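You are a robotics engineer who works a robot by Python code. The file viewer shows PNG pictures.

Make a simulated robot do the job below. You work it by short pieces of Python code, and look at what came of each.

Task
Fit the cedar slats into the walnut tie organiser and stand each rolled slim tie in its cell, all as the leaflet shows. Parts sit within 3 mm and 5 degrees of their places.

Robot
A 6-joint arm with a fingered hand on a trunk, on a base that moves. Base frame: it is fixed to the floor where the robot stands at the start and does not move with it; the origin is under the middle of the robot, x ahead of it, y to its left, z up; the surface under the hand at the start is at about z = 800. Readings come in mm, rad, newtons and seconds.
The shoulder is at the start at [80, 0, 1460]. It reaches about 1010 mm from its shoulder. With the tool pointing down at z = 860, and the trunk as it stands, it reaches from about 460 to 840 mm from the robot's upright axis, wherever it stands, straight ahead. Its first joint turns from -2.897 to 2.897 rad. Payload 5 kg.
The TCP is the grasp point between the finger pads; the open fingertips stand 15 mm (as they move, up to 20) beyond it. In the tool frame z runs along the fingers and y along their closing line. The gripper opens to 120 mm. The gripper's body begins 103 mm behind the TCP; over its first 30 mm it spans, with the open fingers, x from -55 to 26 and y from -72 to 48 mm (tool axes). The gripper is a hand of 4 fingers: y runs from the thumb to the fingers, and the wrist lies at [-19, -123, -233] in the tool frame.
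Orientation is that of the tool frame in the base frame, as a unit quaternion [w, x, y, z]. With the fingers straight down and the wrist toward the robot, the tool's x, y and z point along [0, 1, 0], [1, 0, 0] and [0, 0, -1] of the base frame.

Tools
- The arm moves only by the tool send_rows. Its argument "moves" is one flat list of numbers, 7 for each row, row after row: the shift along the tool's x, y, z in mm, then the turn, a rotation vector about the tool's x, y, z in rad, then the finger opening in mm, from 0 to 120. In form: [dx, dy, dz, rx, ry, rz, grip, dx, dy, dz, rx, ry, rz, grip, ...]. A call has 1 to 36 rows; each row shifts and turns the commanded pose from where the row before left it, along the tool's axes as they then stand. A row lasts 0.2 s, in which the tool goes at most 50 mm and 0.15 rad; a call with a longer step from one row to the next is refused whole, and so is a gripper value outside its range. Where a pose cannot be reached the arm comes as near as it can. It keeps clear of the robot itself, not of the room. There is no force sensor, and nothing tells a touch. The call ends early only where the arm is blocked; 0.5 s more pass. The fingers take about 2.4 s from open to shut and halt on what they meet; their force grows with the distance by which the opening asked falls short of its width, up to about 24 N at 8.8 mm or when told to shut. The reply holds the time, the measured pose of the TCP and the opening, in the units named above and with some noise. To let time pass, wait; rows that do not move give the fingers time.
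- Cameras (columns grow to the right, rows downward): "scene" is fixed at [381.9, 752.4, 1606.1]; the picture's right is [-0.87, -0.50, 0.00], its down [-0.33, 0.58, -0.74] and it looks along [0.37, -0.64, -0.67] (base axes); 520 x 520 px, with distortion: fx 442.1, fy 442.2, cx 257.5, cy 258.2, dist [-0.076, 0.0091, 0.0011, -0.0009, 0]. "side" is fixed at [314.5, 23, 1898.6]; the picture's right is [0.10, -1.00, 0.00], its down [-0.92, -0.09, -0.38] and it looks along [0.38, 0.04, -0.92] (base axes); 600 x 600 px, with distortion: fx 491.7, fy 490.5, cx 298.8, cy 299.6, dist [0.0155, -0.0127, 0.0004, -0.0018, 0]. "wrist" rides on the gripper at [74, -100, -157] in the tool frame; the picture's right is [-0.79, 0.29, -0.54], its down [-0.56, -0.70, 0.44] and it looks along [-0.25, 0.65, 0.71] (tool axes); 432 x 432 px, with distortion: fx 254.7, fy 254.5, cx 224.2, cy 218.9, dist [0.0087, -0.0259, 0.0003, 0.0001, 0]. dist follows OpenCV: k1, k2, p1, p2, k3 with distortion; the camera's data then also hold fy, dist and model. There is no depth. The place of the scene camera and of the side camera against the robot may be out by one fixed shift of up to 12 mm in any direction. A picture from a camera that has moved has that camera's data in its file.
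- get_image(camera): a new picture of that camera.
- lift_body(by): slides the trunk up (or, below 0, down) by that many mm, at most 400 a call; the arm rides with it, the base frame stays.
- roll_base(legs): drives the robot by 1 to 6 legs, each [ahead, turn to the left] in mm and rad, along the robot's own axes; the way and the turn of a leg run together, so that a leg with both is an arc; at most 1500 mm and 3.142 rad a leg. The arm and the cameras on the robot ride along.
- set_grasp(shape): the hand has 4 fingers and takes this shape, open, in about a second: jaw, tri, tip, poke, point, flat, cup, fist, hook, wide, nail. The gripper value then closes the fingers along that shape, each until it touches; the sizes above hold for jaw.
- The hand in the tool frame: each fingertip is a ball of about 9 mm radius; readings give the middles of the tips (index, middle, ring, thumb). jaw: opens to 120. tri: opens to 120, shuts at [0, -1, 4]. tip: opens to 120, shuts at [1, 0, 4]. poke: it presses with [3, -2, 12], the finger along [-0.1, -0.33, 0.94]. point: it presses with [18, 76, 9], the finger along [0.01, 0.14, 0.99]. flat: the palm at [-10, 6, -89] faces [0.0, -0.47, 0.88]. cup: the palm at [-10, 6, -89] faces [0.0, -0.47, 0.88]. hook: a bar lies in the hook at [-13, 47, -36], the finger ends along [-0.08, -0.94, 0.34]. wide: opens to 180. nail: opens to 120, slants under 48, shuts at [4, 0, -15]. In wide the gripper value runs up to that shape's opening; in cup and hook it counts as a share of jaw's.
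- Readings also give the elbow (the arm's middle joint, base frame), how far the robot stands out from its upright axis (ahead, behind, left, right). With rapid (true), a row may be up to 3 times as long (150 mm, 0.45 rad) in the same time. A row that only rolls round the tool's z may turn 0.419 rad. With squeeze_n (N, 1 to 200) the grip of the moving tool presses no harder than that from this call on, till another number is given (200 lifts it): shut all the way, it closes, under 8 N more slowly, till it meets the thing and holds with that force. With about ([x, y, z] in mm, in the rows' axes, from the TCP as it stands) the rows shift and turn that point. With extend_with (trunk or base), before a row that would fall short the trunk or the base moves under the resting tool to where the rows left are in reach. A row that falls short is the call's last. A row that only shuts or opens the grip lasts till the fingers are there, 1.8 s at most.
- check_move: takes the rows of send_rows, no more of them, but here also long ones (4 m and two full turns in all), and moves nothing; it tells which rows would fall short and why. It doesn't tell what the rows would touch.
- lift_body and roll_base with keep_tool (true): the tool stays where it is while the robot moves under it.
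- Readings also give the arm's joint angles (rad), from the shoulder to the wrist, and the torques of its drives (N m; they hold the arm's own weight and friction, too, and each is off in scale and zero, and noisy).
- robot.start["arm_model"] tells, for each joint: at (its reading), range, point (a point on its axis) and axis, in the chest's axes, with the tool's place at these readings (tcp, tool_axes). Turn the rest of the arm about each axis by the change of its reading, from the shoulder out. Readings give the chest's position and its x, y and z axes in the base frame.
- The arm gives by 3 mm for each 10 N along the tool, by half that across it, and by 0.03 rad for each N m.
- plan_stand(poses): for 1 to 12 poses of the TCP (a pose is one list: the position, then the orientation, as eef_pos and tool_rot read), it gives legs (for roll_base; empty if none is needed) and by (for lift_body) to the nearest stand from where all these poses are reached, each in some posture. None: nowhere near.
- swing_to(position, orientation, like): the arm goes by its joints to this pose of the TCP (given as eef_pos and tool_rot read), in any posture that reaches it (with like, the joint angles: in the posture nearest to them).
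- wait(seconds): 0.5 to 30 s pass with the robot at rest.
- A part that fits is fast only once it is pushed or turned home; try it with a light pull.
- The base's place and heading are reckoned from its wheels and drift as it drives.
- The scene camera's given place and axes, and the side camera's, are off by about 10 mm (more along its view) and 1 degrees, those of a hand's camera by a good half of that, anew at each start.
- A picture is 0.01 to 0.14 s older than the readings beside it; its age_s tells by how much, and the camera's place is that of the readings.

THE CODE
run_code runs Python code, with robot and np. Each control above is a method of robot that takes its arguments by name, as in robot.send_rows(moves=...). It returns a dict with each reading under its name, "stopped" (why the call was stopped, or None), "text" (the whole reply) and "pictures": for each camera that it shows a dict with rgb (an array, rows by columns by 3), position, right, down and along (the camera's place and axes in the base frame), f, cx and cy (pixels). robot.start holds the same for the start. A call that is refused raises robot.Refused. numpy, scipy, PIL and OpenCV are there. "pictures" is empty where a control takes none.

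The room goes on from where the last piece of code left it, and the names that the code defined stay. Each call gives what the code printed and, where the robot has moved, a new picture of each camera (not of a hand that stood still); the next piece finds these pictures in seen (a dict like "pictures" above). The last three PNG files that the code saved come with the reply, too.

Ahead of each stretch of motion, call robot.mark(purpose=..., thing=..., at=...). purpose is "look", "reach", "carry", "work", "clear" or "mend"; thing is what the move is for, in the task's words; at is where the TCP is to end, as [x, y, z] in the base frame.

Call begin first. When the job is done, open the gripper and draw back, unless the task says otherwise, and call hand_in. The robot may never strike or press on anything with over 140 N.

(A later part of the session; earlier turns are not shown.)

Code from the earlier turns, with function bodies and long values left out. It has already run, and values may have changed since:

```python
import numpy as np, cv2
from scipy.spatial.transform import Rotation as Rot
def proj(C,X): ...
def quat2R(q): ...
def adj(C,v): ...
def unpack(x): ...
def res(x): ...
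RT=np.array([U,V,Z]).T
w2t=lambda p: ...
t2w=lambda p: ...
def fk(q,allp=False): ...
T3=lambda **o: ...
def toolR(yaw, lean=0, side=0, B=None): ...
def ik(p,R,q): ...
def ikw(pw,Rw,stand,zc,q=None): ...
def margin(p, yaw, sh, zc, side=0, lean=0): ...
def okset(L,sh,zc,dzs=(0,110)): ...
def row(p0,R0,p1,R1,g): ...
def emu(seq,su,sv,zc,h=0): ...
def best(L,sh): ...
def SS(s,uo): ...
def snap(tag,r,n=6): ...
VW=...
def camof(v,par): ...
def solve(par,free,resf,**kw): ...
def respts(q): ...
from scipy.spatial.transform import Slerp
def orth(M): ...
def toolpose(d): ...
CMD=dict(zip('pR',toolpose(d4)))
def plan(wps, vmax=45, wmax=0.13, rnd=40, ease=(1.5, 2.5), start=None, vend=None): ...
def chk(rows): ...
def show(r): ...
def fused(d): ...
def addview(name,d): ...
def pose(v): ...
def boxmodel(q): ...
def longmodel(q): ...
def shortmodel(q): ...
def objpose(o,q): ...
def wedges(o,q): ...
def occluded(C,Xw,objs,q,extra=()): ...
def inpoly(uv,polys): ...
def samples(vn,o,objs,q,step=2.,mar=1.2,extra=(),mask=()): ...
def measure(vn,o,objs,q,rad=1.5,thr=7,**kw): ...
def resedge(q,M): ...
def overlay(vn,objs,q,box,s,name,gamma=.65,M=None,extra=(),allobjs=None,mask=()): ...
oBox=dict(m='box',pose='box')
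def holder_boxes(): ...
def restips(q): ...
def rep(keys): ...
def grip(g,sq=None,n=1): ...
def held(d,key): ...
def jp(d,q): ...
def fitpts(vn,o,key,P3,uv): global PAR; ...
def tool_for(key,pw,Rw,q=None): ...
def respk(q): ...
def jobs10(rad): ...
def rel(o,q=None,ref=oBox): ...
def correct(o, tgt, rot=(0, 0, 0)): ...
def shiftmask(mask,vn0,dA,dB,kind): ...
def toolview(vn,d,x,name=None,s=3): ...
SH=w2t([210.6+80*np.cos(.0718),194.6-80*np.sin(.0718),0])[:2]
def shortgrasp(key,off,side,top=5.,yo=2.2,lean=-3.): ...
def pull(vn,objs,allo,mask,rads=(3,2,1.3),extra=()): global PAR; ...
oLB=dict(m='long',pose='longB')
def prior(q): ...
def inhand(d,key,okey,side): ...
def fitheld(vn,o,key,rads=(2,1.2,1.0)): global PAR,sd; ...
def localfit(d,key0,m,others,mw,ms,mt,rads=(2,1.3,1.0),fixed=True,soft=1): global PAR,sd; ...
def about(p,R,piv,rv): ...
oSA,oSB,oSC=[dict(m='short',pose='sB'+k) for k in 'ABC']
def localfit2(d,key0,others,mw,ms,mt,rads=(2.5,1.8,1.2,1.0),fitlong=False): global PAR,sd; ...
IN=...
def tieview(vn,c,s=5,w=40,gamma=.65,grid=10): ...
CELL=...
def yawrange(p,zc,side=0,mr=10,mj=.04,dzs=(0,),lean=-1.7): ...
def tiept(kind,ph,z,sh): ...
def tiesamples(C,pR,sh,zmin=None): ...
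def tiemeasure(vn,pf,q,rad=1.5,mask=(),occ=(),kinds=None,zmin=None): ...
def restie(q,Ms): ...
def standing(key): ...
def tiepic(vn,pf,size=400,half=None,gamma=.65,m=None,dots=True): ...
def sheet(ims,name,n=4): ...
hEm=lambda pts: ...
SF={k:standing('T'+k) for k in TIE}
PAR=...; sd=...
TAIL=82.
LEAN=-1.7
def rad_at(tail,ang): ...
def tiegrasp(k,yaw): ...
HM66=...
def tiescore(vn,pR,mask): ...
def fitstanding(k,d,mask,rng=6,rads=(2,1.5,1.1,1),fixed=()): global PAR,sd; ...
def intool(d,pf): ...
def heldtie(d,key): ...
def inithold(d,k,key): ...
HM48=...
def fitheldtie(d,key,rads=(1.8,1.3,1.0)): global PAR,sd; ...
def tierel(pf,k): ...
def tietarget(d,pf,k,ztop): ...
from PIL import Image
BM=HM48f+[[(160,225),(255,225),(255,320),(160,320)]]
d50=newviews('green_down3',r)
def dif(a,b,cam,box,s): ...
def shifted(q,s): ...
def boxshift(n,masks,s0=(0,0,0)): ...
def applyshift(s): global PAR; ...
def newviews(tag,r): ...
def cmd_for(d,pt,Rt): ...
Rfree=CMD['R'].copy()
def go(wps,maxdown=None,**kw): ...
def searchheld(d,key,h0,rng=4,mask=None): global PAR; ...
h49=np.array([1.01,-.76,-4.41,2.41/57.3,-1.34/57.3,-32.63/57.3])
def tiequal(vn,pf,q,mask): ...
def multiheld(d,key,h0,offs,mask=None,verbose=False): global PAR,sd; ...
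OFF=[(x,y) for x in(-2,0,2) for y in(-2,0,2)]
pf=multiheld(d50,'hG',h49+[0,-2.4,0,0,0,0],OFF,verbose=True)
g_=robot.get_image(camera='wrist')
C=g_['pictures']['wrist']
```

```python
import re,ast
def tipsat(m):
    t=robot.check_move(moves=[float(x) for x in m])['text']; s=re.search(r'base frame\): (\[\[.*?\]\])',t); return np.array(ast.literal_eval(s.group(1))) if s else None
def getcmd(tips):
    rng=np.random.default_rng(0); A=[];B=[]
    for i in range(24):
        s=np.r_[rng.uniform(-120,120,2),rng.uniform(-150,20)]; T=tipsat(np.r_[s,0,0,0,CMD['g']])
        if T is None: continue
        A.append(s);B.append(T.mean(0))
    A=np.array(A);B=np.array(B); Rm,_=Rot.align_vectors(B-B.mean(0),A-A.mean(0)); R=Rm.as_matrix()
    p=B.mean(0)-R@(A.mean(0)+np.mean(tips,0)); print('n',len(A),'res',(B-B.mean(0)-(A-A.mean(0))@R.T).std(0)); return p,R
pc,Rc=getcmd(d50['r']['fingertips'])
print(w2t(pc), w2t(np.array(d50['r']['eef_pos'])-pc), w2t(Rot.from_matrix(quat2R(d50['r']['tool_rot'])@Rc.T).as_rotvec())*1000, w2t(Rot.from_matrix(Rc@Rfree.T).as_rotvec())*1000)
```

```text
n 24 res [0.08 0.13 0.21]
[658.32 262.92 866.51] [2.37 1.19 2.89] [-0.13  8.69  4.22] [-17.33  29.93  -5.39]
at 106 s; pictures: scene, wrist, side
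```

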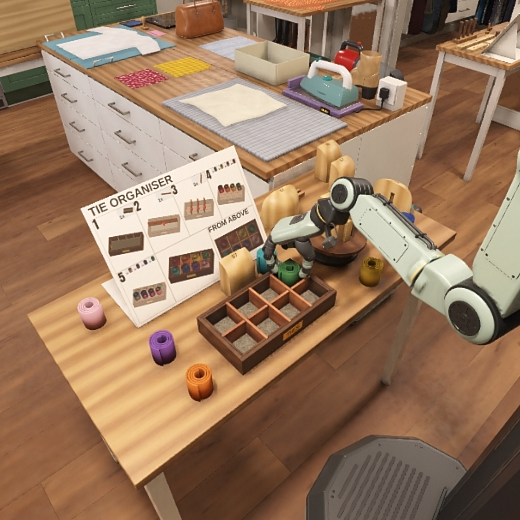

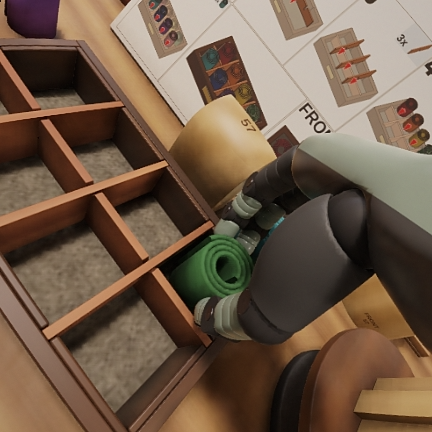

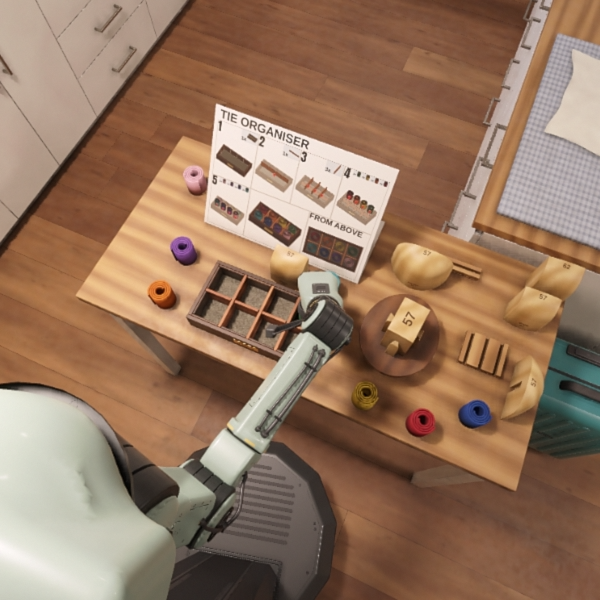

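```python
CMD.update(p=pc,R=Rc,g=0.)
p=t2w([657.6,265.3,875.4]); print('step',w2t(p-CMD['p']))
robot.mark(purpose='mend',thing='green tie',at=[float(x) for x in p])
r=go([(p,Rc,0,5)],ease=(.5,.5))
d51=newviews('green_mend',r)
pull(d51['vn'],[oBox,oLB,oSA],IN,BM)
pf=multiheld(d51,'hG',PAR['hG']+[0,1.2,0,0,0,0],OFF); tierel(pf,'green'); print(w2t(jp(d51,PAR)[0]))
def tiprel(d,k):
    pb,Rb=pose(PAR['box']); p,R=jp(d,PAR); T=np.array(d['r']['fingertips'])[[0,1,3]]; print('tips rel cell',((p+T@R.T-t2w(CELL[k]))@Rb).round(1).tolist())
tiprel(d51,'green')
Image.fromarray(tiepic(d51['vn'],pf,600,half=60)).save('/tmp/t.png')
```

```text
step [-0.72  2.38  8.89]
3 rows
t 106.7 tcp(table) [658.2 265.3 875.7] err [ 0.6 -0.   0.3] rot err mrad [ 0.3 -0.2  1.4] w 46.6 stopped None
  tips [[10.6, 29.9, 4.0], [-12.2, 29.7, 3.9], [-33.8, -4.8, -77.5], [0.7, -35.7, 3.1]] q [0.466, -0.08, 0.0, 1.784, 0.408, -1.196, -0.7] chest z 1510.6 tq [2.17, 12.9, 1.88, 6.51, 0.85, 1.42, 0.07]
w51 [-2.35 -2.23 -0.59  0.08  0.74 -0.22] 109.80574625304766 1105
hG qual 217.2 [  0.9   -2.58  -4.74   1.35   0.32 -32.37]
green top rel cell/rim [ 3.06  0.72 24.8 ] bottom [  1.86   0.67 -32.19] tilt deg [1.21 0.05] tail 81.9
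[658.9  265.4  875.92]
tips rel cell [[28.7, 23.0, 16.2], [37.9, 2.1, 16.3], [-27.0, -13.1, 16.8]]
at 107 s; pictures: scene, wrist, side, t.png
```

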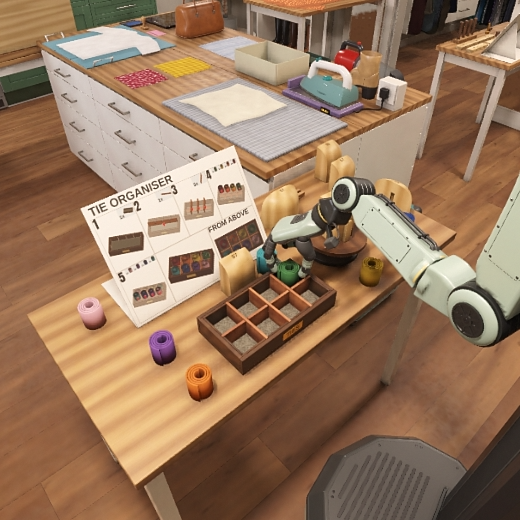

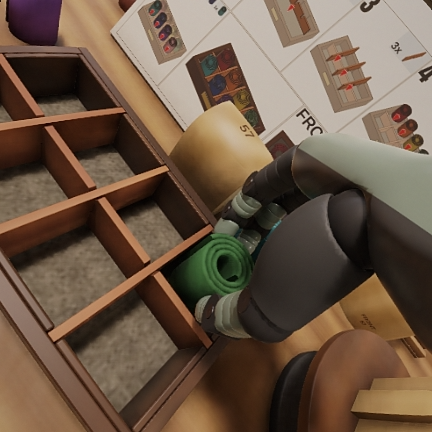

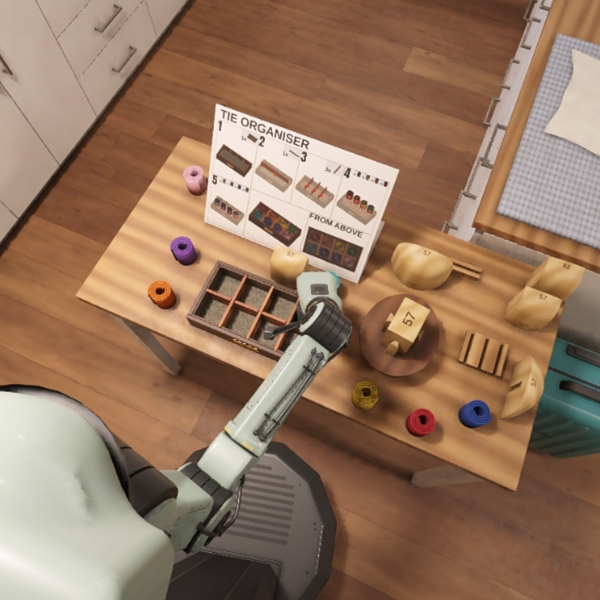

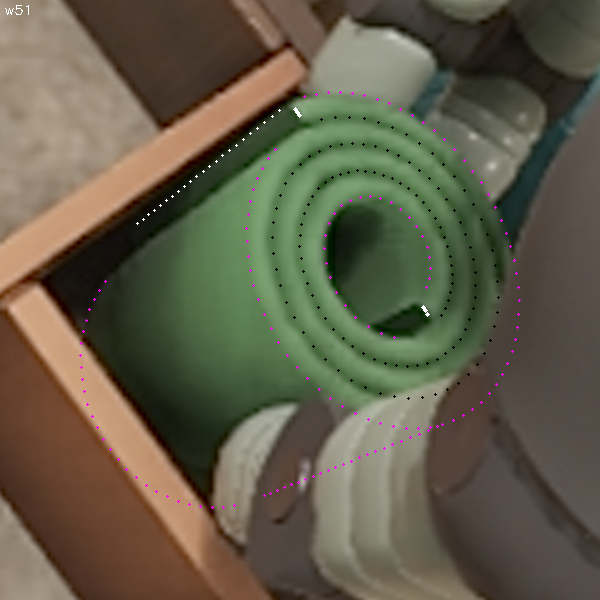

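```python
p=CMD['p']+t2w([-2.2,-0.7,-3.6])
robot.mark(purpose='carry',thing='green tie',at=[float(x) for x in p])
r=go([(p,CMD['R'],0,4)],ease=(.5,.5))
d52=newviews('green_set',r)
pull(d52['vn'],[oBox,oLB,oSA],IN,BM)
pf=multiheld(d52,'hG',PAR['hG'],[(0,0),(0,1.2)]); tierel(pf,'green'); tiprel(d52,'green')
```

```text
2 rows
t 108.0 tcp(table) [657.  263.8 871.4] err [ 1.6 -0.8 -0.4] rot err mrad [ 1.4 -2.9  1.4] w 46.5 stopped None
  tips [[10.6, 29.9, 4.0], [-12.2, 29.7, 3.9], [-33.8, -4.8, -77.5], [0.7, -35.7, 3.1]] q [0.469, -0.084, 0.0, 1.777, 0.412, -1.185, -0.709] chest z 1510.6 tq [0.4, 12.2, 1.45, 6.15, 0.69, 1.35, 0.22]
w52 [-2.37 -1.48 -1.17 -0.09  0.87 -0.7 ] 109.45811008056916 1107
hG qual 214.0 [  0.67  -2.19  -4.3    1.     0.09 -32.27]
green top rel cell/rim [ 1.7  -0.55 20.26] bottom [  0.99  -0.64 -36.73] tilt deg [0.71 0.09] tail 82.0
tips rel cell [[26.9, 21.7, 12.2], [36.1, 0.9, 12.2], [-28.8, -14.3, 12.7]]
at 108 s; pictures: scene, wrist, side
```

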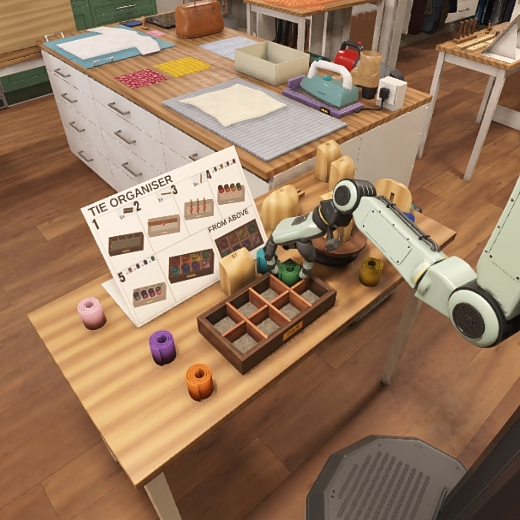

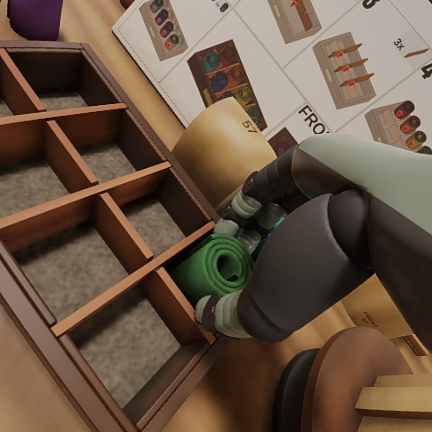

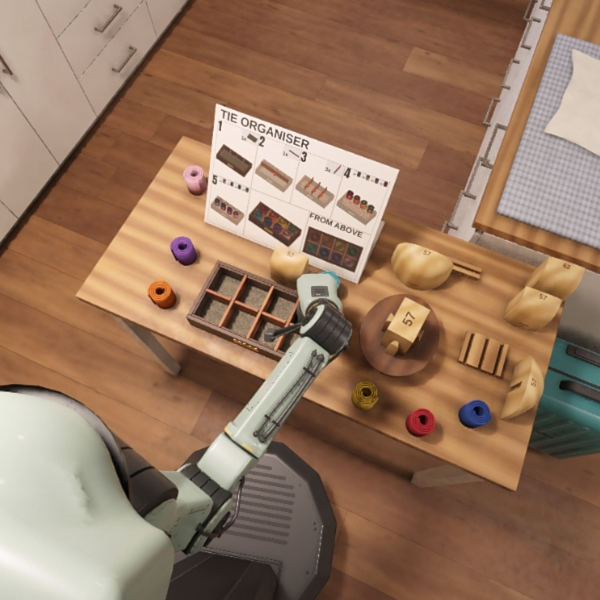

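```python
robot.mark(purpose='clear',thing='green tie',at=[float(x) for x in CMD['p']+[0,0,70]])
r=grip(58)
d53=newviews('green_rel',r)
pull(d53['vn'],[oBox,oLB,oSA],IN,BM); tiprel(d53,'green')
def fitplaced(k,d,mask,T0=None,offs=OFF,occ=None,zsd=.6):
    global PAR
    key='T'+k; occ=IN if occ is None else occ
    if T0 is None: T0=np.r_[CELL[k][:2],CELL[k][2]+14.1,np.radians(TAIL)]
    out=[]
    for o in offs:
        q=dict(PAR); q[key]=T0+np.r_[o,np.zeros(4-len(o))]
        for rad in (1.6,1.2,1.0):
            Ms=[tiemeasure(d['vn'],SF[k],q,rad=rad,mask=mask,occ=occ)]
            q,sd_,s=solve(q,[key],lambda z:np.r_[restie(z,Ms),(z[key]-T0)/[5,5,zsd,.15]],max_nfev=8)
        out.append((tiequal(d['vn'],SF[k],q,mask),q[key]))
    b=max(out,key=lambda t:t[0]); PAR[key]=b[1]; print(k,'qual',round(b[0],1),'2nd',sorted([round(o[0]) for o in out])[::-1]); tierel(SF[k],k)
fitplaced('green',d53,HM48)
Image.fromarray(tiepic(d53['vn'],SF['green'],600,half=60)).save('/tmp/t.png')
```

```text
t 109.5 tcp(table) [657.  263.8 871.3] err [ 1.6 -0.8 -0.5] rot err mrad [ 1.4 -2.9  1.4] w 58.1 stopped None
  tips [[11.6, 37.3, 5.0], [-10.8, 38.1, 3.3], [-32.6, -7.8, -68.9], [-0.5, -40.1, 4.0]] q [0.471, -0.084, 0.0, 1.775, 0.412, -1.185, -0.709] chest z 1510.6 tq [1.4, 11.81, 1.52, 6.05, 0.73, 1.21, 0.22]
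w53 [-2.56 -1.9  -0.61  0.1   1.05 -0.43] 120.74032450278165 1120
tips rel cell [[33.3, 25.7, 11.1], [43.2, 5.6, 12.8], [-32.3, -17.2, 11.7]]
green qual 209.9 2nd [210, 210, 101, 97, 92, 89, 84, 84, 66]
green top rel cell/rim [ 1.73 -0.49 16.  ] bottom [  1.85  -0.49 -41.  ] tilt deg [-0.12  0.  ] tail 84.1
at 110 s; pictures: scene, wrist, side, t.png
```

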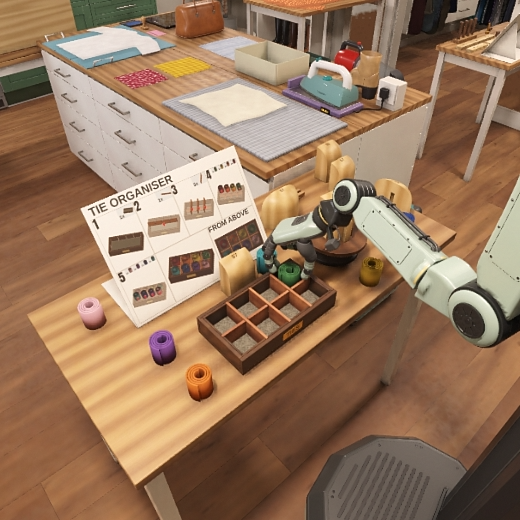

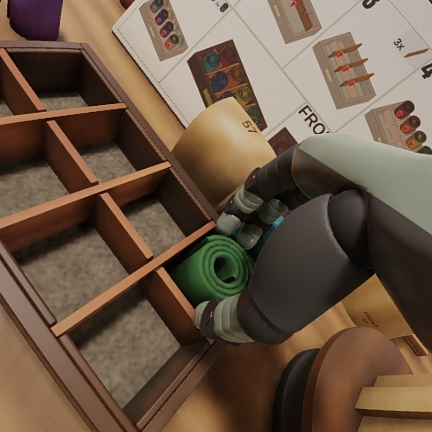

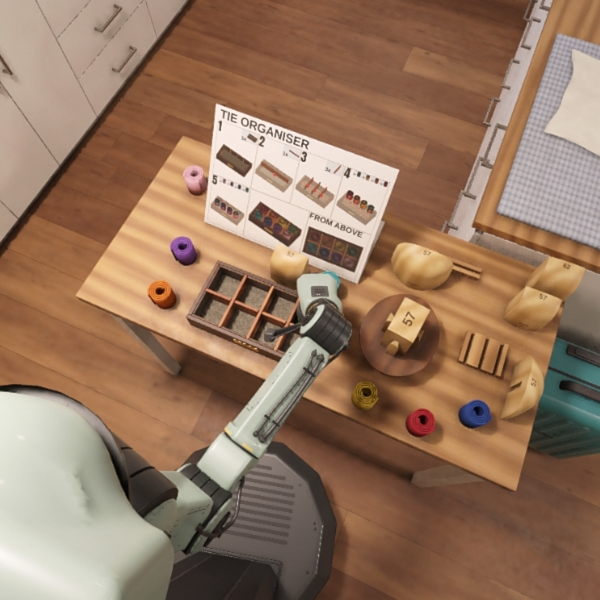

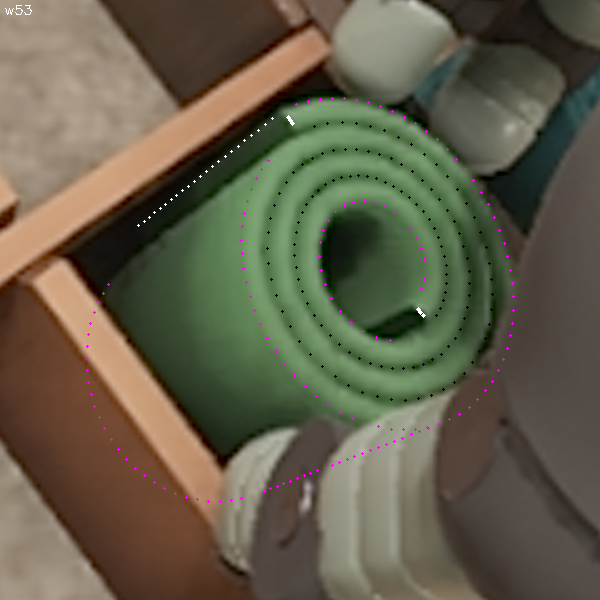

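```python
k='green';key='Tgreen'
for zsd,views in ((50,[('w53',HM48)]),(50,[('w53',HM48),('scene53',[[(296,240),(325,240),(325,290),(300,290)],[(265,240),(281,240),(281,275),(265,275)]])])):
    q=dict(PAR); T0=PAR[key].copy()
    for rad in (1.2,1.0,1.0):
        Ms=[tiemeasure(v,SF[k],q,rad=rad,mask=m,occ=IN) for v,m in views]
        q,sd_,s=solve(q,[key],lambda z:np.r_[restie(z,Ms),(z[key]-T0)/[5,5,zsd,.15]],max_nfev=8)
    print((q[key]-np.r_[CELL[k],0])*[1,1,1,57.3],sd_[key]*[1,1,1,57.3],[len(m['K']) for m in Ms],s.cost)
Image.fromarray(tiepic('scene53',SF['green'],600,half=25)).save('/tmp/t.png')
overlay('w53',IN,PAR,(0,30,230,330),3.5,'/tmp/o.png')
```

```text
[ 1.57 -0.46 16.24 84.62] [0.34 0.07 0.42 0.62] [202] 16.506215860955876
[ 1.57 -0.46 16.23 84.65] [0.28 0.07 0.34 0.6 ] [203, 86] 22.42103428152653
at 110 s; pictures: t.png, o.png
```

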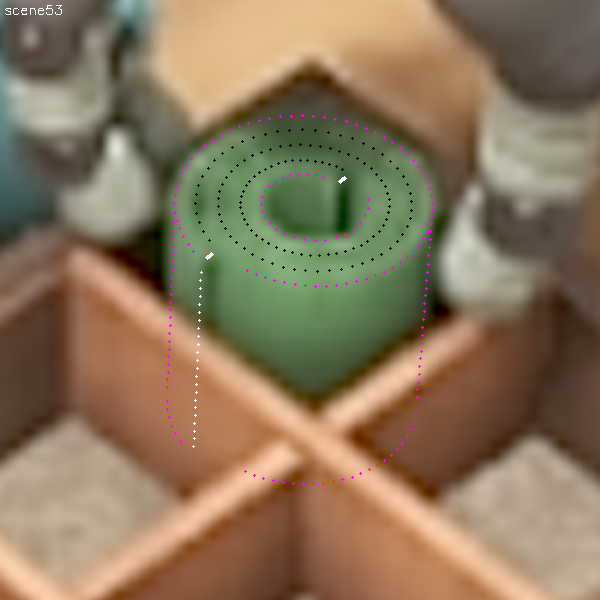

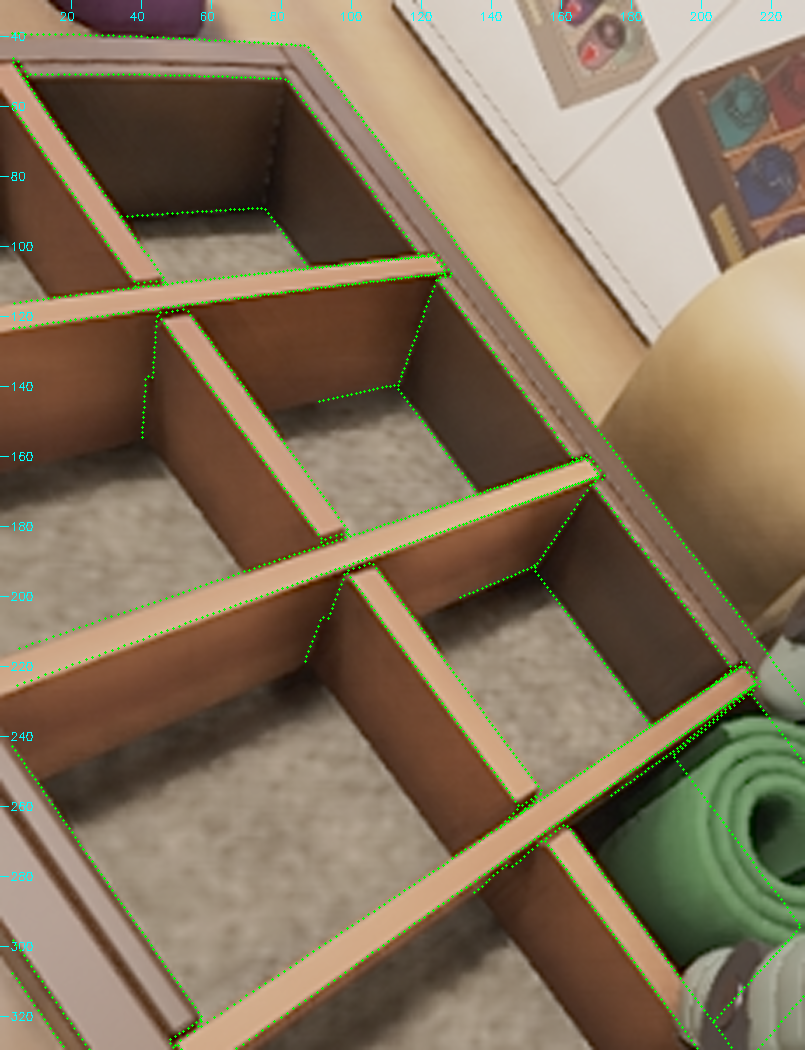

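```python
PAR['Tgreen']=q['Tgreen']
PLACED=['green']; LOOSE=['yellow','orange','red','pink','purple','blue','teal']
def handsph(g):
    f=g/2+9
    S=[(x,f,4.8,9.5) for x in(11,-11)]+[(x,f+12,-17,12.5) for x in(11,-11)]+[(x,f*.6+35,-45,14) for x in(11,-11)]+[(x,45,-80,16) for x in(11,-11)]
    S+=[(-33,-7,-70,10),(-34,15,-55,13),(-34,35,-70,14),(0,-f-1,3,11.5),(0,-f-9,-20,14),(0,-f*.5-33,-50,20),(0,-50,-85,25),(-12,0,-115,45),(-15,-50,-160,50),(-19,-123,-233,55),(74,-100,-157,26),(30,-100,-190,20)]
    return np.array(S,float)
def obst(skip=()):
    O={'key':('b',(645,740,25,100,800,966)),'turn':('c',(695,63,97,853)),'hE':('b',(728,770,312,392,800,904)),'hD':('b',(622,758,-270,-210,800,904)),'hA':('b',(850,897,5,135,800,904)),'rack':('b',(700,790,-180,-76,800,840)),
       'box':('b',(PAR['box'][0]-80,PAR['box'][0]+80,PAR['box'][1]-147,PAR['box'][1]+147,800,856)),'leaf':('l',None)}
    for k in PLACED+LOOSE:
        if k not in skip: T=PAR['T'+k]; O[k]=('c',(T[0],T[1],27,T[2]))
    return {k:v for k,v in O.items() if k not in skip}
def odist(o,X):
    t,a=o
    if t=='b': lo=np.array(a[0::2]);hi=np.array(a[1::2]); return np.linalg.norm(np.maximum(np.maximum(lo-X,X-hi),0),axis=1)
    if t=='c': return np.hypot(np.maximum(np.hypot(X[:,0]-a[0],X[:,1]-a[1])-a[2],0),np.maximum(X[:,2]-a[3],0))
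    A=np.array([797,804.]);B=np.array([950,1065.]); P=X[:,[0,2]]; s=np.clip((P-A)@(B-A)/((B-A)@(B-A)),0,1)
    return np.hypot(np.linalg.norm(P-A-s[:,None]*(B-A),axis=1),np.maximum(np.maximum(195-X[:,1],X[:,1]-617),0))
def clear(out,g=None,held=False,skip=(),start=None,thr=30):
    O=obst(skip); best={}; s0=start or CMD; seq=[(s0['p'],s0['R'],s0['g'])]+list(out)
    for i in range(1,len(seq)):
        for t in (.33,.67,1):
            p=seq[i-1][0]*(1-t)+seq[i][0]*t; R=Slerp([0,1],Rot.from_matrix([seq[i-1][1],seq[i][1]]))(t).as_matrix(); S=handsph(47 if held else (g or seq[i][2]))
            if held: S=np.vstack([S]+[[(22*np.cos(a),22*np.sin(a)-1.5,z,5.5) for a in np.arange(0,6.28,.52)] for z in(48,25)])
            X=(p+S[:,:3]@R.T)@RT
            for k,o in O.items():
                dd=odist(o,X)-S[:,3]; j=dd.argmin()
                if k not in best or dd[j]<best[k][0]: best[k]=(round(dd[j],1),i,int(j))
    print('clear',{k:(float(v[0]),v[1],v[2]) for k,v in best.items() if v[0]<thr})
def gof(wps,gs=None,dry=False,held=False,skip=(),sq=None,**kw):
    # gs: list of (first row, opening): stepwise opening
    rows,out=plan(wps,**kw)
    if gs:
        for i,g in gs: rows[i:,6]=g
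        out=[(p,R,g) for (p,R,_),g in zip(out,rows[:,6])]
    clear(out,held=held,skip=skip); t=chk(rows); print(len(rows),'rows;',t,'; end',w2t(out[-1][0]).round(1),'min z',round(min(o[0][2] for o in out),1))
    if dry: return rows,out
    assert len(rows)<=36 and 'every row is in reach' in t
    a=dict(moves=[float(x) for x in rows.ravel()])
    if sq: a['squeeze_n']=sq
    r=robot.send_rows(**a); CMD.update(p=out[-1][0],R=out[-1][1],g=float(rows[-1,6])); show(r)
    if r['stopped']: print('!!!!! STOPPED')
    return r
print(np.allclose(t2w([1,2,3]),RT@np.array([1,2,3.])))
DEPTH=5.8
gp,Rg=tiegrasp('yellow',-123); print(w2t(gp))
W=[(CMD['p']+[0,0,32],CMD['R'],66,25),(t2w([592,225,930]),toolR(-25,LEAN),66),(t2w([546,105,915]),toolR(-105,LEAN),66),(gp+[0,0,25],Rg,66)]
rows,out=gof(W,gs=[(0,58),(2,66)],dry=True,rnd=[14,50,20])
for o in out: print(w2t(o[0]).round(0),round(np.degrees(np.arctan2(*(w2t(o[1][:,1])[[1,0]])))),o[2])
```

```text
True
[542.26  81.68 858.02]
clear {'key': (29.6, 15, 4), 'hE': (18.0, 1, 4), 'box': (3.9, 1, 11), 'green': (-0.5, 1, 11), 'yellow': (13.2, 24, 11), 'teal': (21.0, 1, 1)}
24 rows; would fall short: row 9, 10, 11 (row 9: the arm would meet the robot's body; short by 11.0 mm and 0.122 rad; another posture of the arm reaches the last pose; with extend_with the robot looks for a place from which the rows are in reach) ; end [542.3  81.7 883. ] min z 879.8
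[655. 265. 880.] 25 58.0
[655. 264. 897.] 25 58.0
[648. 260. 907.] 18 66.0
[638. 254. 911.] 11 66.0
[629. 248. 915.] 4 66.0
[620. 242. 918.] -3 66.0
[612. 237. 921.] -10 66.0
[605. 230. 923.] -18 66.0
[598. 222. 925.] -25 66.0
[592. 214. 926.] -32 66.0
[586. 204. 926.] -39 66.0
[581. 194. 926.] -46 66.0
[576. 183. 925.] -53 66.0
[572. 172. 923.] -60 66.0
[568. 161. 922.] -68 66.0
[563. 150. 921.] -75 66.0
[559. 140. 919.] -82 66.0
[555. 129. 918.] -89 66.0
[551. 118. 916.] -96 66.0
[547. 107. 912.] -103 66.0
[545.  97. 904.] -110 66.0
[543.  89. 893.] -117 66.0
[543.  84. 886.] -122 66.0
[542.  82. 883.] -123 66.0
at 110 s; pictures: scene, wrist, side
```

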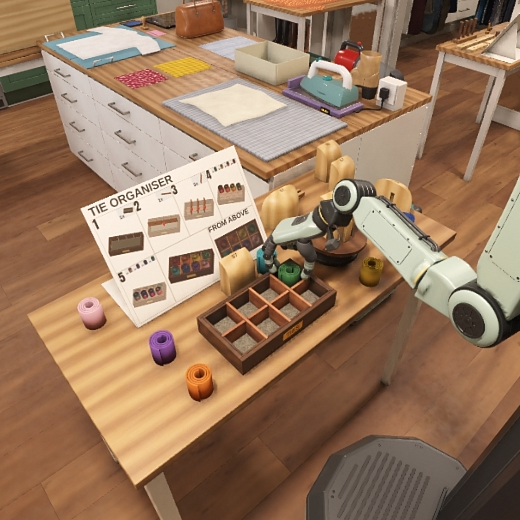

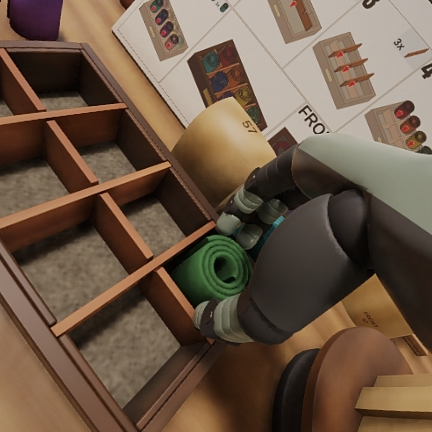

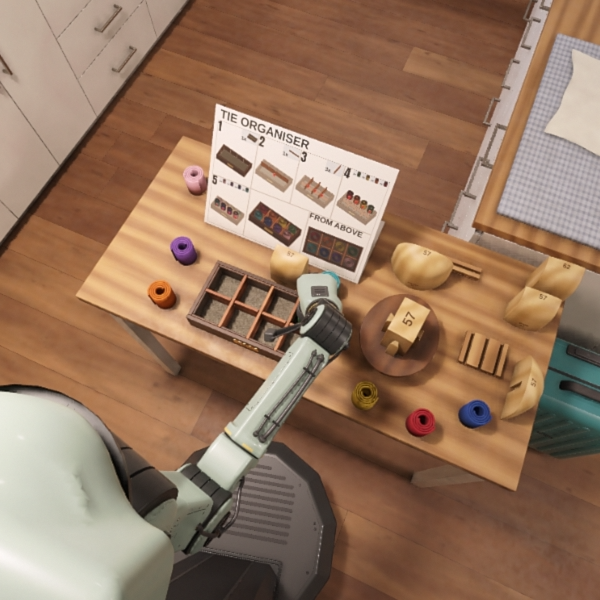

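```python
W=[(CMD['p']+[0,0,32],CMD['R'],66,25),(t2w([625,228,925]),toolR(-45,LEAN),66),(t2w([548,108,915]),toolR(-108,LEAN),66),(gp+[0,0,25],Rg,66)]
rows,out=gof(W,gs=[(0,58),(2,66)],dry=True,rnd=[14,50,20])
print([ (round(margin(w2t(o[0]),np.degrees(np.arctan2(*(w2t(o[1][:,1])[[1,0]]))),SH,1510)[2])) for o in out])
```

```text
clear {'key': (20.2, 16, 4), 'hE': (18.0, 1, 4), 'box': (3.9, 1, 11), 'green': (-0.5, 1, 11), 'yellow': (13.2, 24, 11), 'teal': (21.0, 1, 1)}
24 rows; every row is in reach ; end [542.3  81.7 883. ] min z 879.8
[344, 343, 333, 322, 312, 305, 300, 297, 295, 296, 298, 301, 306, 311, 317, 322, 327, 333, 340, 348, 359, 372, 381, 384]
at 110 s; pictures: scene, wrist, side
```

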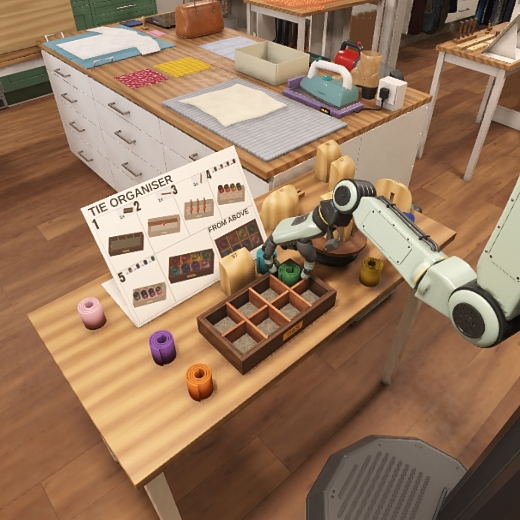

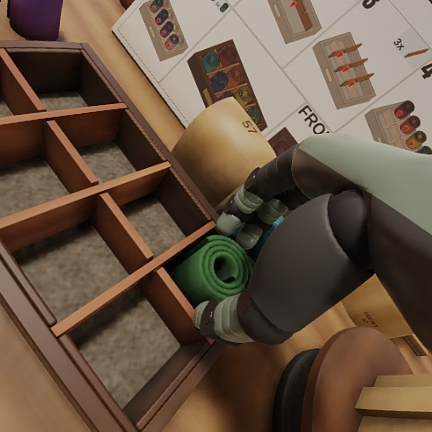

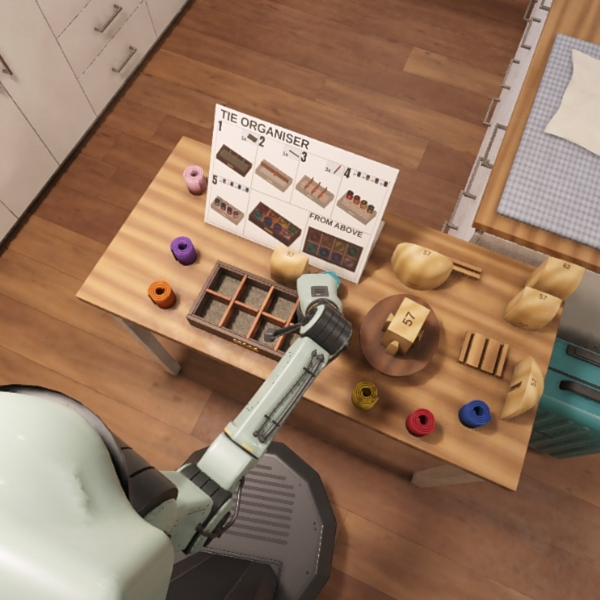

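```python
W=[(CMD['p']+[0,0,32],CMD['R'],66,25),(t2w([622,236,925]),toolR(-48,LEAN),66),(t2w([544,116,915]),toolR(-108,LEAN),66),(gp+[0,0,25],Rg,66)]
rows,out=gof(W,gs=[(0,58),(2,66)],dry=True,rnd=[14,50,20])
if 'every' in chk(rows):
    robot.mark(purpose='reach',thing='yellow tie',at=[float(x) for x in gp])
    r=gof(W,gs=[(0,58),(2,66)],rnd=[14,50,20])
    d54=newviews('aboveY',r)
    fitstanding('yellow',d54,HM66,rng=4.5)
    print(intool(d54,SF['yellow']))
    Image.fromarray(tiepic(d54['vn'],SF['yellow'],600,half=60)).save('/tmp/t.png')
```

```text
clear {'key': (28.7, 16, 4), 'hE': (18.0, 1, 4), 'box': (3.9, 1, 11), 'green': (-0.5, 1, 11), 'yellow': (13.2, 24, 11), 'teal': (21.0, 1, 1)}
24 rows; every row is in reach ; end [542.3  81.7 883. ] min z 879.8
clear {'key': (28.7, 16, 4), 'hE': (18.0, 1, 4), 'box': (3.9, 1, 11), 'green': (-0.5, 1, 11), 'yellow': (13.2, 24, 11), 'teal': (21.0, 1, 1)}
24 rows; every row is in reach ; end [542.3  81.7 883. ] min z 879.8
t 114.8 tcp(table) [544.2  80.1 881. ] err [ 1.9 -1.6 -2. ] rot err mrad [ 2.6 -1.2  2. ] w 64.6 stopped None
  tips [[11.4, 41.0, 4.9], [-11.4, 41.7, 3.9], [-33.3, -7.5, -65.0], [0.0, -42.9, 3.8]] q [0.429, 0.019, 0.0, 1.688, -0.658, -1.922, 1.798] chest z 1510.6 tq [0.4, 13.2, 0.97, 4.77, -1.41, -0.17, 0.11]
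yellow [543.91  82.96 859.5  -89.78] moved [ 1.28  0.72  0.19 -0.07] cost 26.3 247
[-1.48 -1.83 22.33]
at 115 s; pictures: scene, wrist, side, t.png
```

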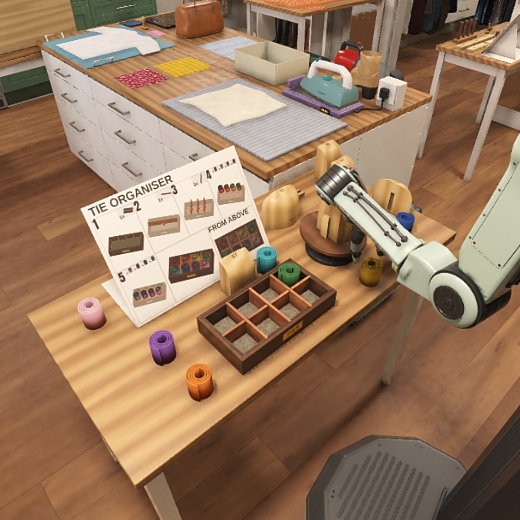

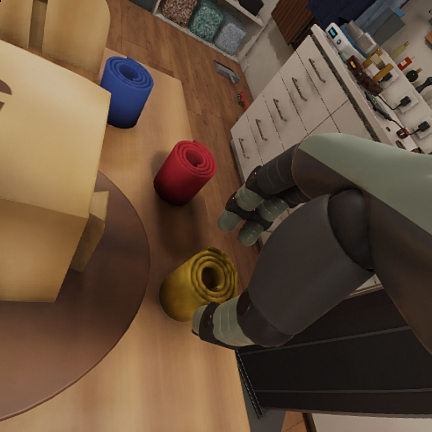

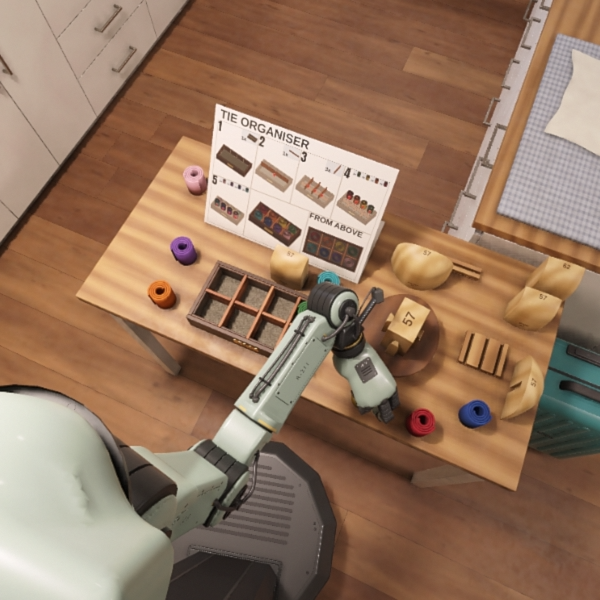

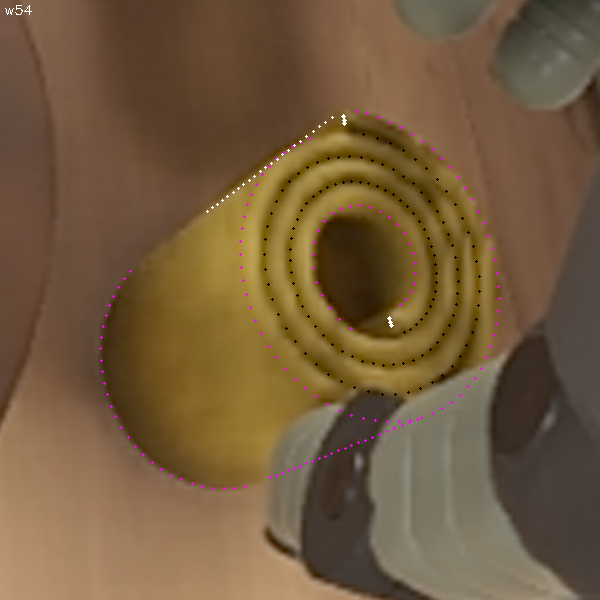

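```python
def descend_grip(k,yaw,d,g=66):
    gp,Rg=tiegrasp(k,yaw); p,R=cmd_for(d,gp,Rg); st=w2t(p-CMD['p']); print('step',st); assert np.linalg.norm(st)<40 and st[2]<0
    r=gof([(p,R,g,12)],skip=(k,),ease=(1,2)); d1=newviews('at'+k,r); fitstanding(k,d1,HM66,rng=1.5); t=intool(d1,SF[k]); print('in tool',t); return d1,t
d55,t=descend_grip('yellow',-123,d54)
if abs(t[0])<2.5 and -4.2<t[2]<0:
    r=grip(0,sq=8); d56=newviews('gripY',r)
    inithold(d55,'yellow','hY'); pf=multiheld(d56,'hY',PAR['hY'],OFF)
    Image.fromarray(tiepic(d56['vn'],pf,600,half=60)).save('/tmp/t.png')
```

```text
step [ -0.97   1.31 -23.85]
clear {}
4 rows; every row is in reach ; end [541.3  83.  859.2] min z 859.2
t 115.9 tcp(table) [541.7  83.3 859.5] err [0.4 0.3 0.3] rot err mrad [8.9 2.6 3.3] w 64.6 stopped None
  tips [[11.4, 41.0, 4.9], [-11.4, 41.7, 3.9], [-33.3, -7.5, -65.0], [0.0, -42.9, 3.8]] q [0.426, 0.014, 0.0, 1.623, -0.644, -1.871, 1.843] chest z 1510.6 tq [1.46, 13.64, 1.95, 5.29, -1.36, -0.05, 0.1]
yellow [542.65  82.62 859.84 -91.41] moved [-1.26 -0.34  0.34 -1.63] cost 23.0 207
in tool [ 1.1  -0.41 -0.97]
t 117.2 tcp(table) [541.8  83.3 859.9] err [0.5 0.4 0.7] rot err mrad [8.9 2.6 3.3] w 47.1 stopped None
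  tips [[12.1, 32.0, 4.8], [-11.1, 33.0, 5.3], [-33.2, -8.0, -67.2], [0.1, -33.6, 4.0]] q [0.426, 0.014, 0.0, 1.625, -0.644, -1.871, 1.843] chest z 1510.6 tq [1.08, 12.57, 1.5, 5.17, -1.35, -0.18, 0.12]
hY qual 202.6 [  1.33  -0.79  -0.87   2.26  -0.02 -57.62]
at 117 s; pictures: scene, wrist, side, t.png
```

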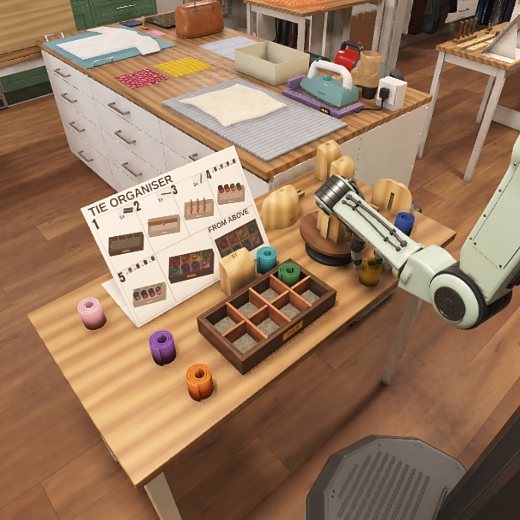

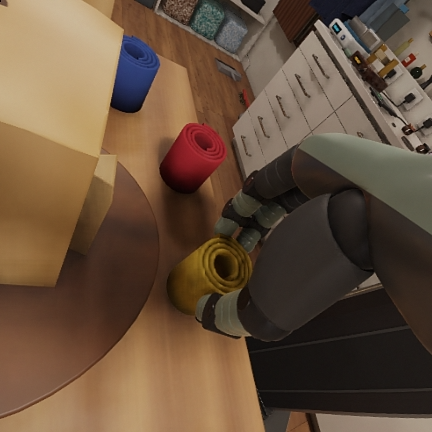

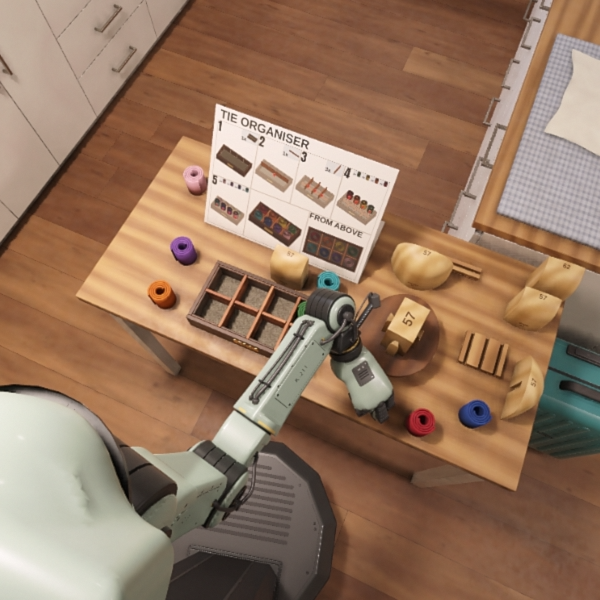

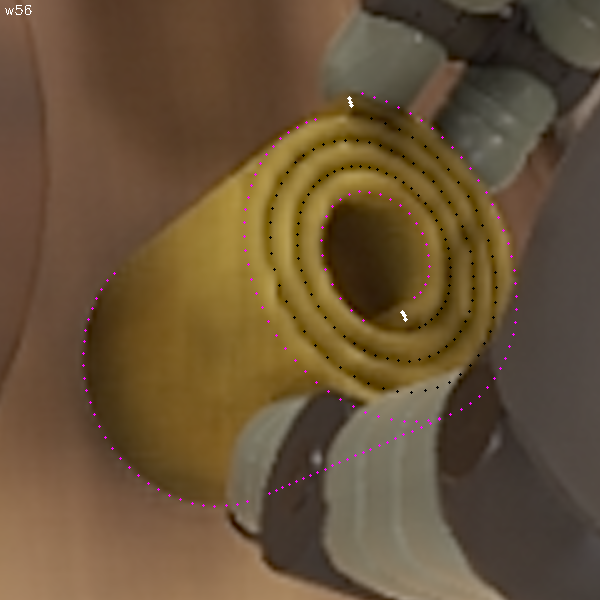

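```python
def yawof(R): return np.degrees(np.arctan2(*(w2t(R[:,1])[[1,0]])))
def tietarget(d,pf,k,ztop,off=(-.5,-.4)):
    p,R=pf(PAR); pb,Rb=pose(PAR['box']); pt=t2w(CELL[k]+[off[0],off[1],ztop]); Rt=RT@Rot.from_rotvec([0,0,PAR['box'][5]+np.radians(TAIL)]).as_matrix()
    pj,Rj=jp(d,PAR); dR=Rt@R.T; return pt+dR@(pj-p),dR@Rj
pf=heldtie(d56,'hY'); pt,Rt=tietarget(d56,pf,'yellow',68); print(w2t(pt),yawof(Rt))
W=[(CMD['p']+[0,0,40],CMD['R'],0,20),(t2w([546,116,942]),toolR(-108,LEAN),0),(t2w([622,236,946]),toolR(-48,LEAN),0),(pt+t2w([-2,-6,20]),toolR(38,LEAN),0),(pt,Rt,0,15)]
rows,out=gof(W,dry=True,held=True,skip=('yellow',),rnd=[20,30,50,10])
if 'every' in chk(rows) and len(rows)<=36:
    robot.mark(purpose='carry',thing='yellow tie',at=[float(x) for x in pt-[0,0,50]])
    r=gof(W,held=True,skip=('yellow',),rnd=[20,30,50,10])
    d57=newviews('hovY',r)
```

```text
[653.59 331.75 923.03] 50.05526735433686
clear {'box': (12.6, 28, 29), 'green': (14.0, 27, 28)}
28 rows; every row is in reach ; end [653.6 331.7 923. ] min z 865.7
clear {'box': (12.6, 28, 29), 'green': (14.0, 27, 28)}
28 rows; every row is in reach ; end [653.6 331.7 923. ] min z 865.7
t 123.3 tcp(table) [653.2 332.9 923.8] err [-0.4  1.2  0.8] rot err mrad [-0.8 -1.   1.6] w 46.2 stopped None
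  tips [[11.6, 31.1, 4.9], [-10.8, 30.9, 3.0], [-33.4, -4.5, -77.4], [0.1, -33.6, 4.0]] q [0.389, -0.014, 0.0, 1.84, 0.574, -1.443, -0.979] chest z 1510.6 tq [1.22, 13.92, 1.37, 6.2, 1.13, 1.08, 0.05]
at 123 s; pictures: scene, wrist, side
```

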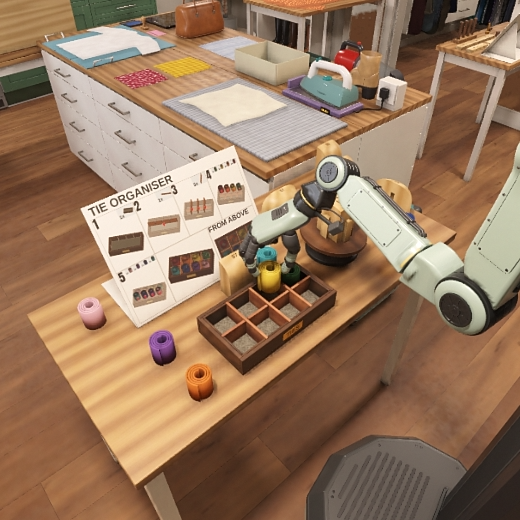

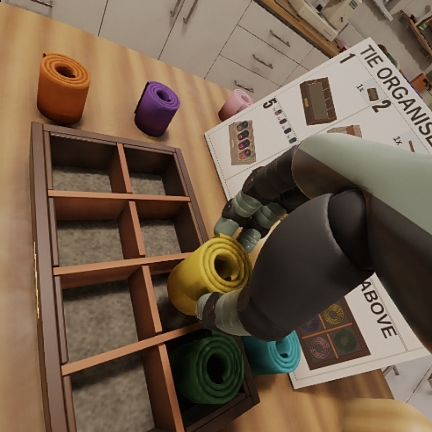

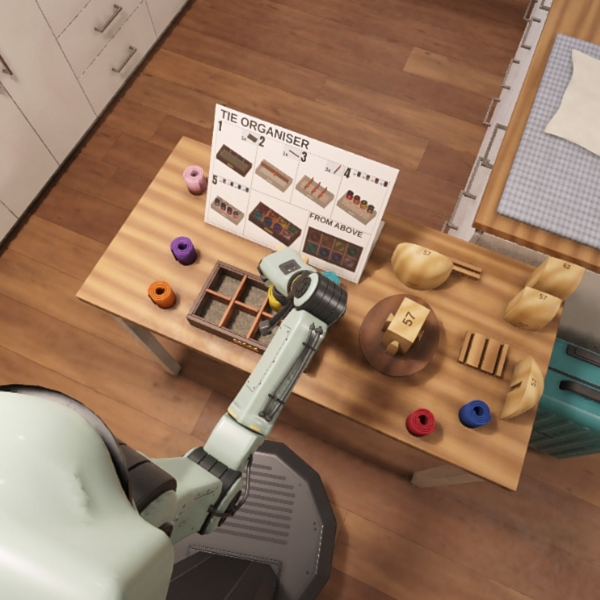

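```python
def tiemask(vn,k,pad=2):
    C=camof(VW[vn],PAR); p,R=SF[k](PAR); a=np.arange(0,6.28,.3); X=np.array([[28*np.cos(t),28*np.sin(t),z] for t in a for z in(0,-16)])@R.T+p
    uv=proj(C,X)
    if ((X-C['p'])@C['R'][:,2]).min()<20: return []
    return [[tuple(x) for x in cv2.convexHull(uv.astype(np.float32))[:,0].round().astype(int)]]
def regbox(d,hold=True,rads=(3,2,1.3)):
    m=list(BM if hold else HM66)
    for k in PLACED: m+=tiemask(d['vn'],k)
    return pull(d['vn'],IN,IN,m,rads=rads)
regbox(d57)
pf=multiheld(d57,'hY',PAR['hY'],[(0,0),(0,-1.5),(0,1.5),(1.5,0),(-1.5,0)]); tierel(pf,'yellow'); tiprel(d57,'yellow')
G53=PAR['Tgreen'].copy()
fitplaced('green',d57,BM,T0=np.r_[G53[:2],872.1,G53[3]],offs=[(0,0),(-1.5,0),(1.5,0)],zsd=3)
sheet([tiepic(d57['vn'],pf,500,half=60),tiepic(d57['vn'],SF['green'],500,half=50)],'/tmp/t.png',2)
overlay(d57['vn'],IN,PAR,(20,110,280,432),3,'/tmp/o.png')
```

```text
w57 [-0.15  3.46 -0.62  0.5   0.68  0.16] 166.84152986528318 1473
hY qual 228.4 [  1.37  -1.    -1.3    1.96  -0.35 -57.33]
yellow top rel cell/rim [-0.8  -0.2  68.53] bottom [-0.36 -0.28 11.54] tilt deg [-0.44  0.08] tail 82.4
tips rel cell [[12.3, 31.1, 63.6], [29.2, 16.4, 65.5], [-20.8, -25.7, 62.0]]
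green qual 238.6 2nd [239, 239, 239]
green top rel cell/rim [ 1.6  -0.59 16.12] bottom [  1.72  -0.59 -40.88] tilt deg [-0.12  0.  ] tail 84.6
at 123 s; pictures: t.png, o.png
```

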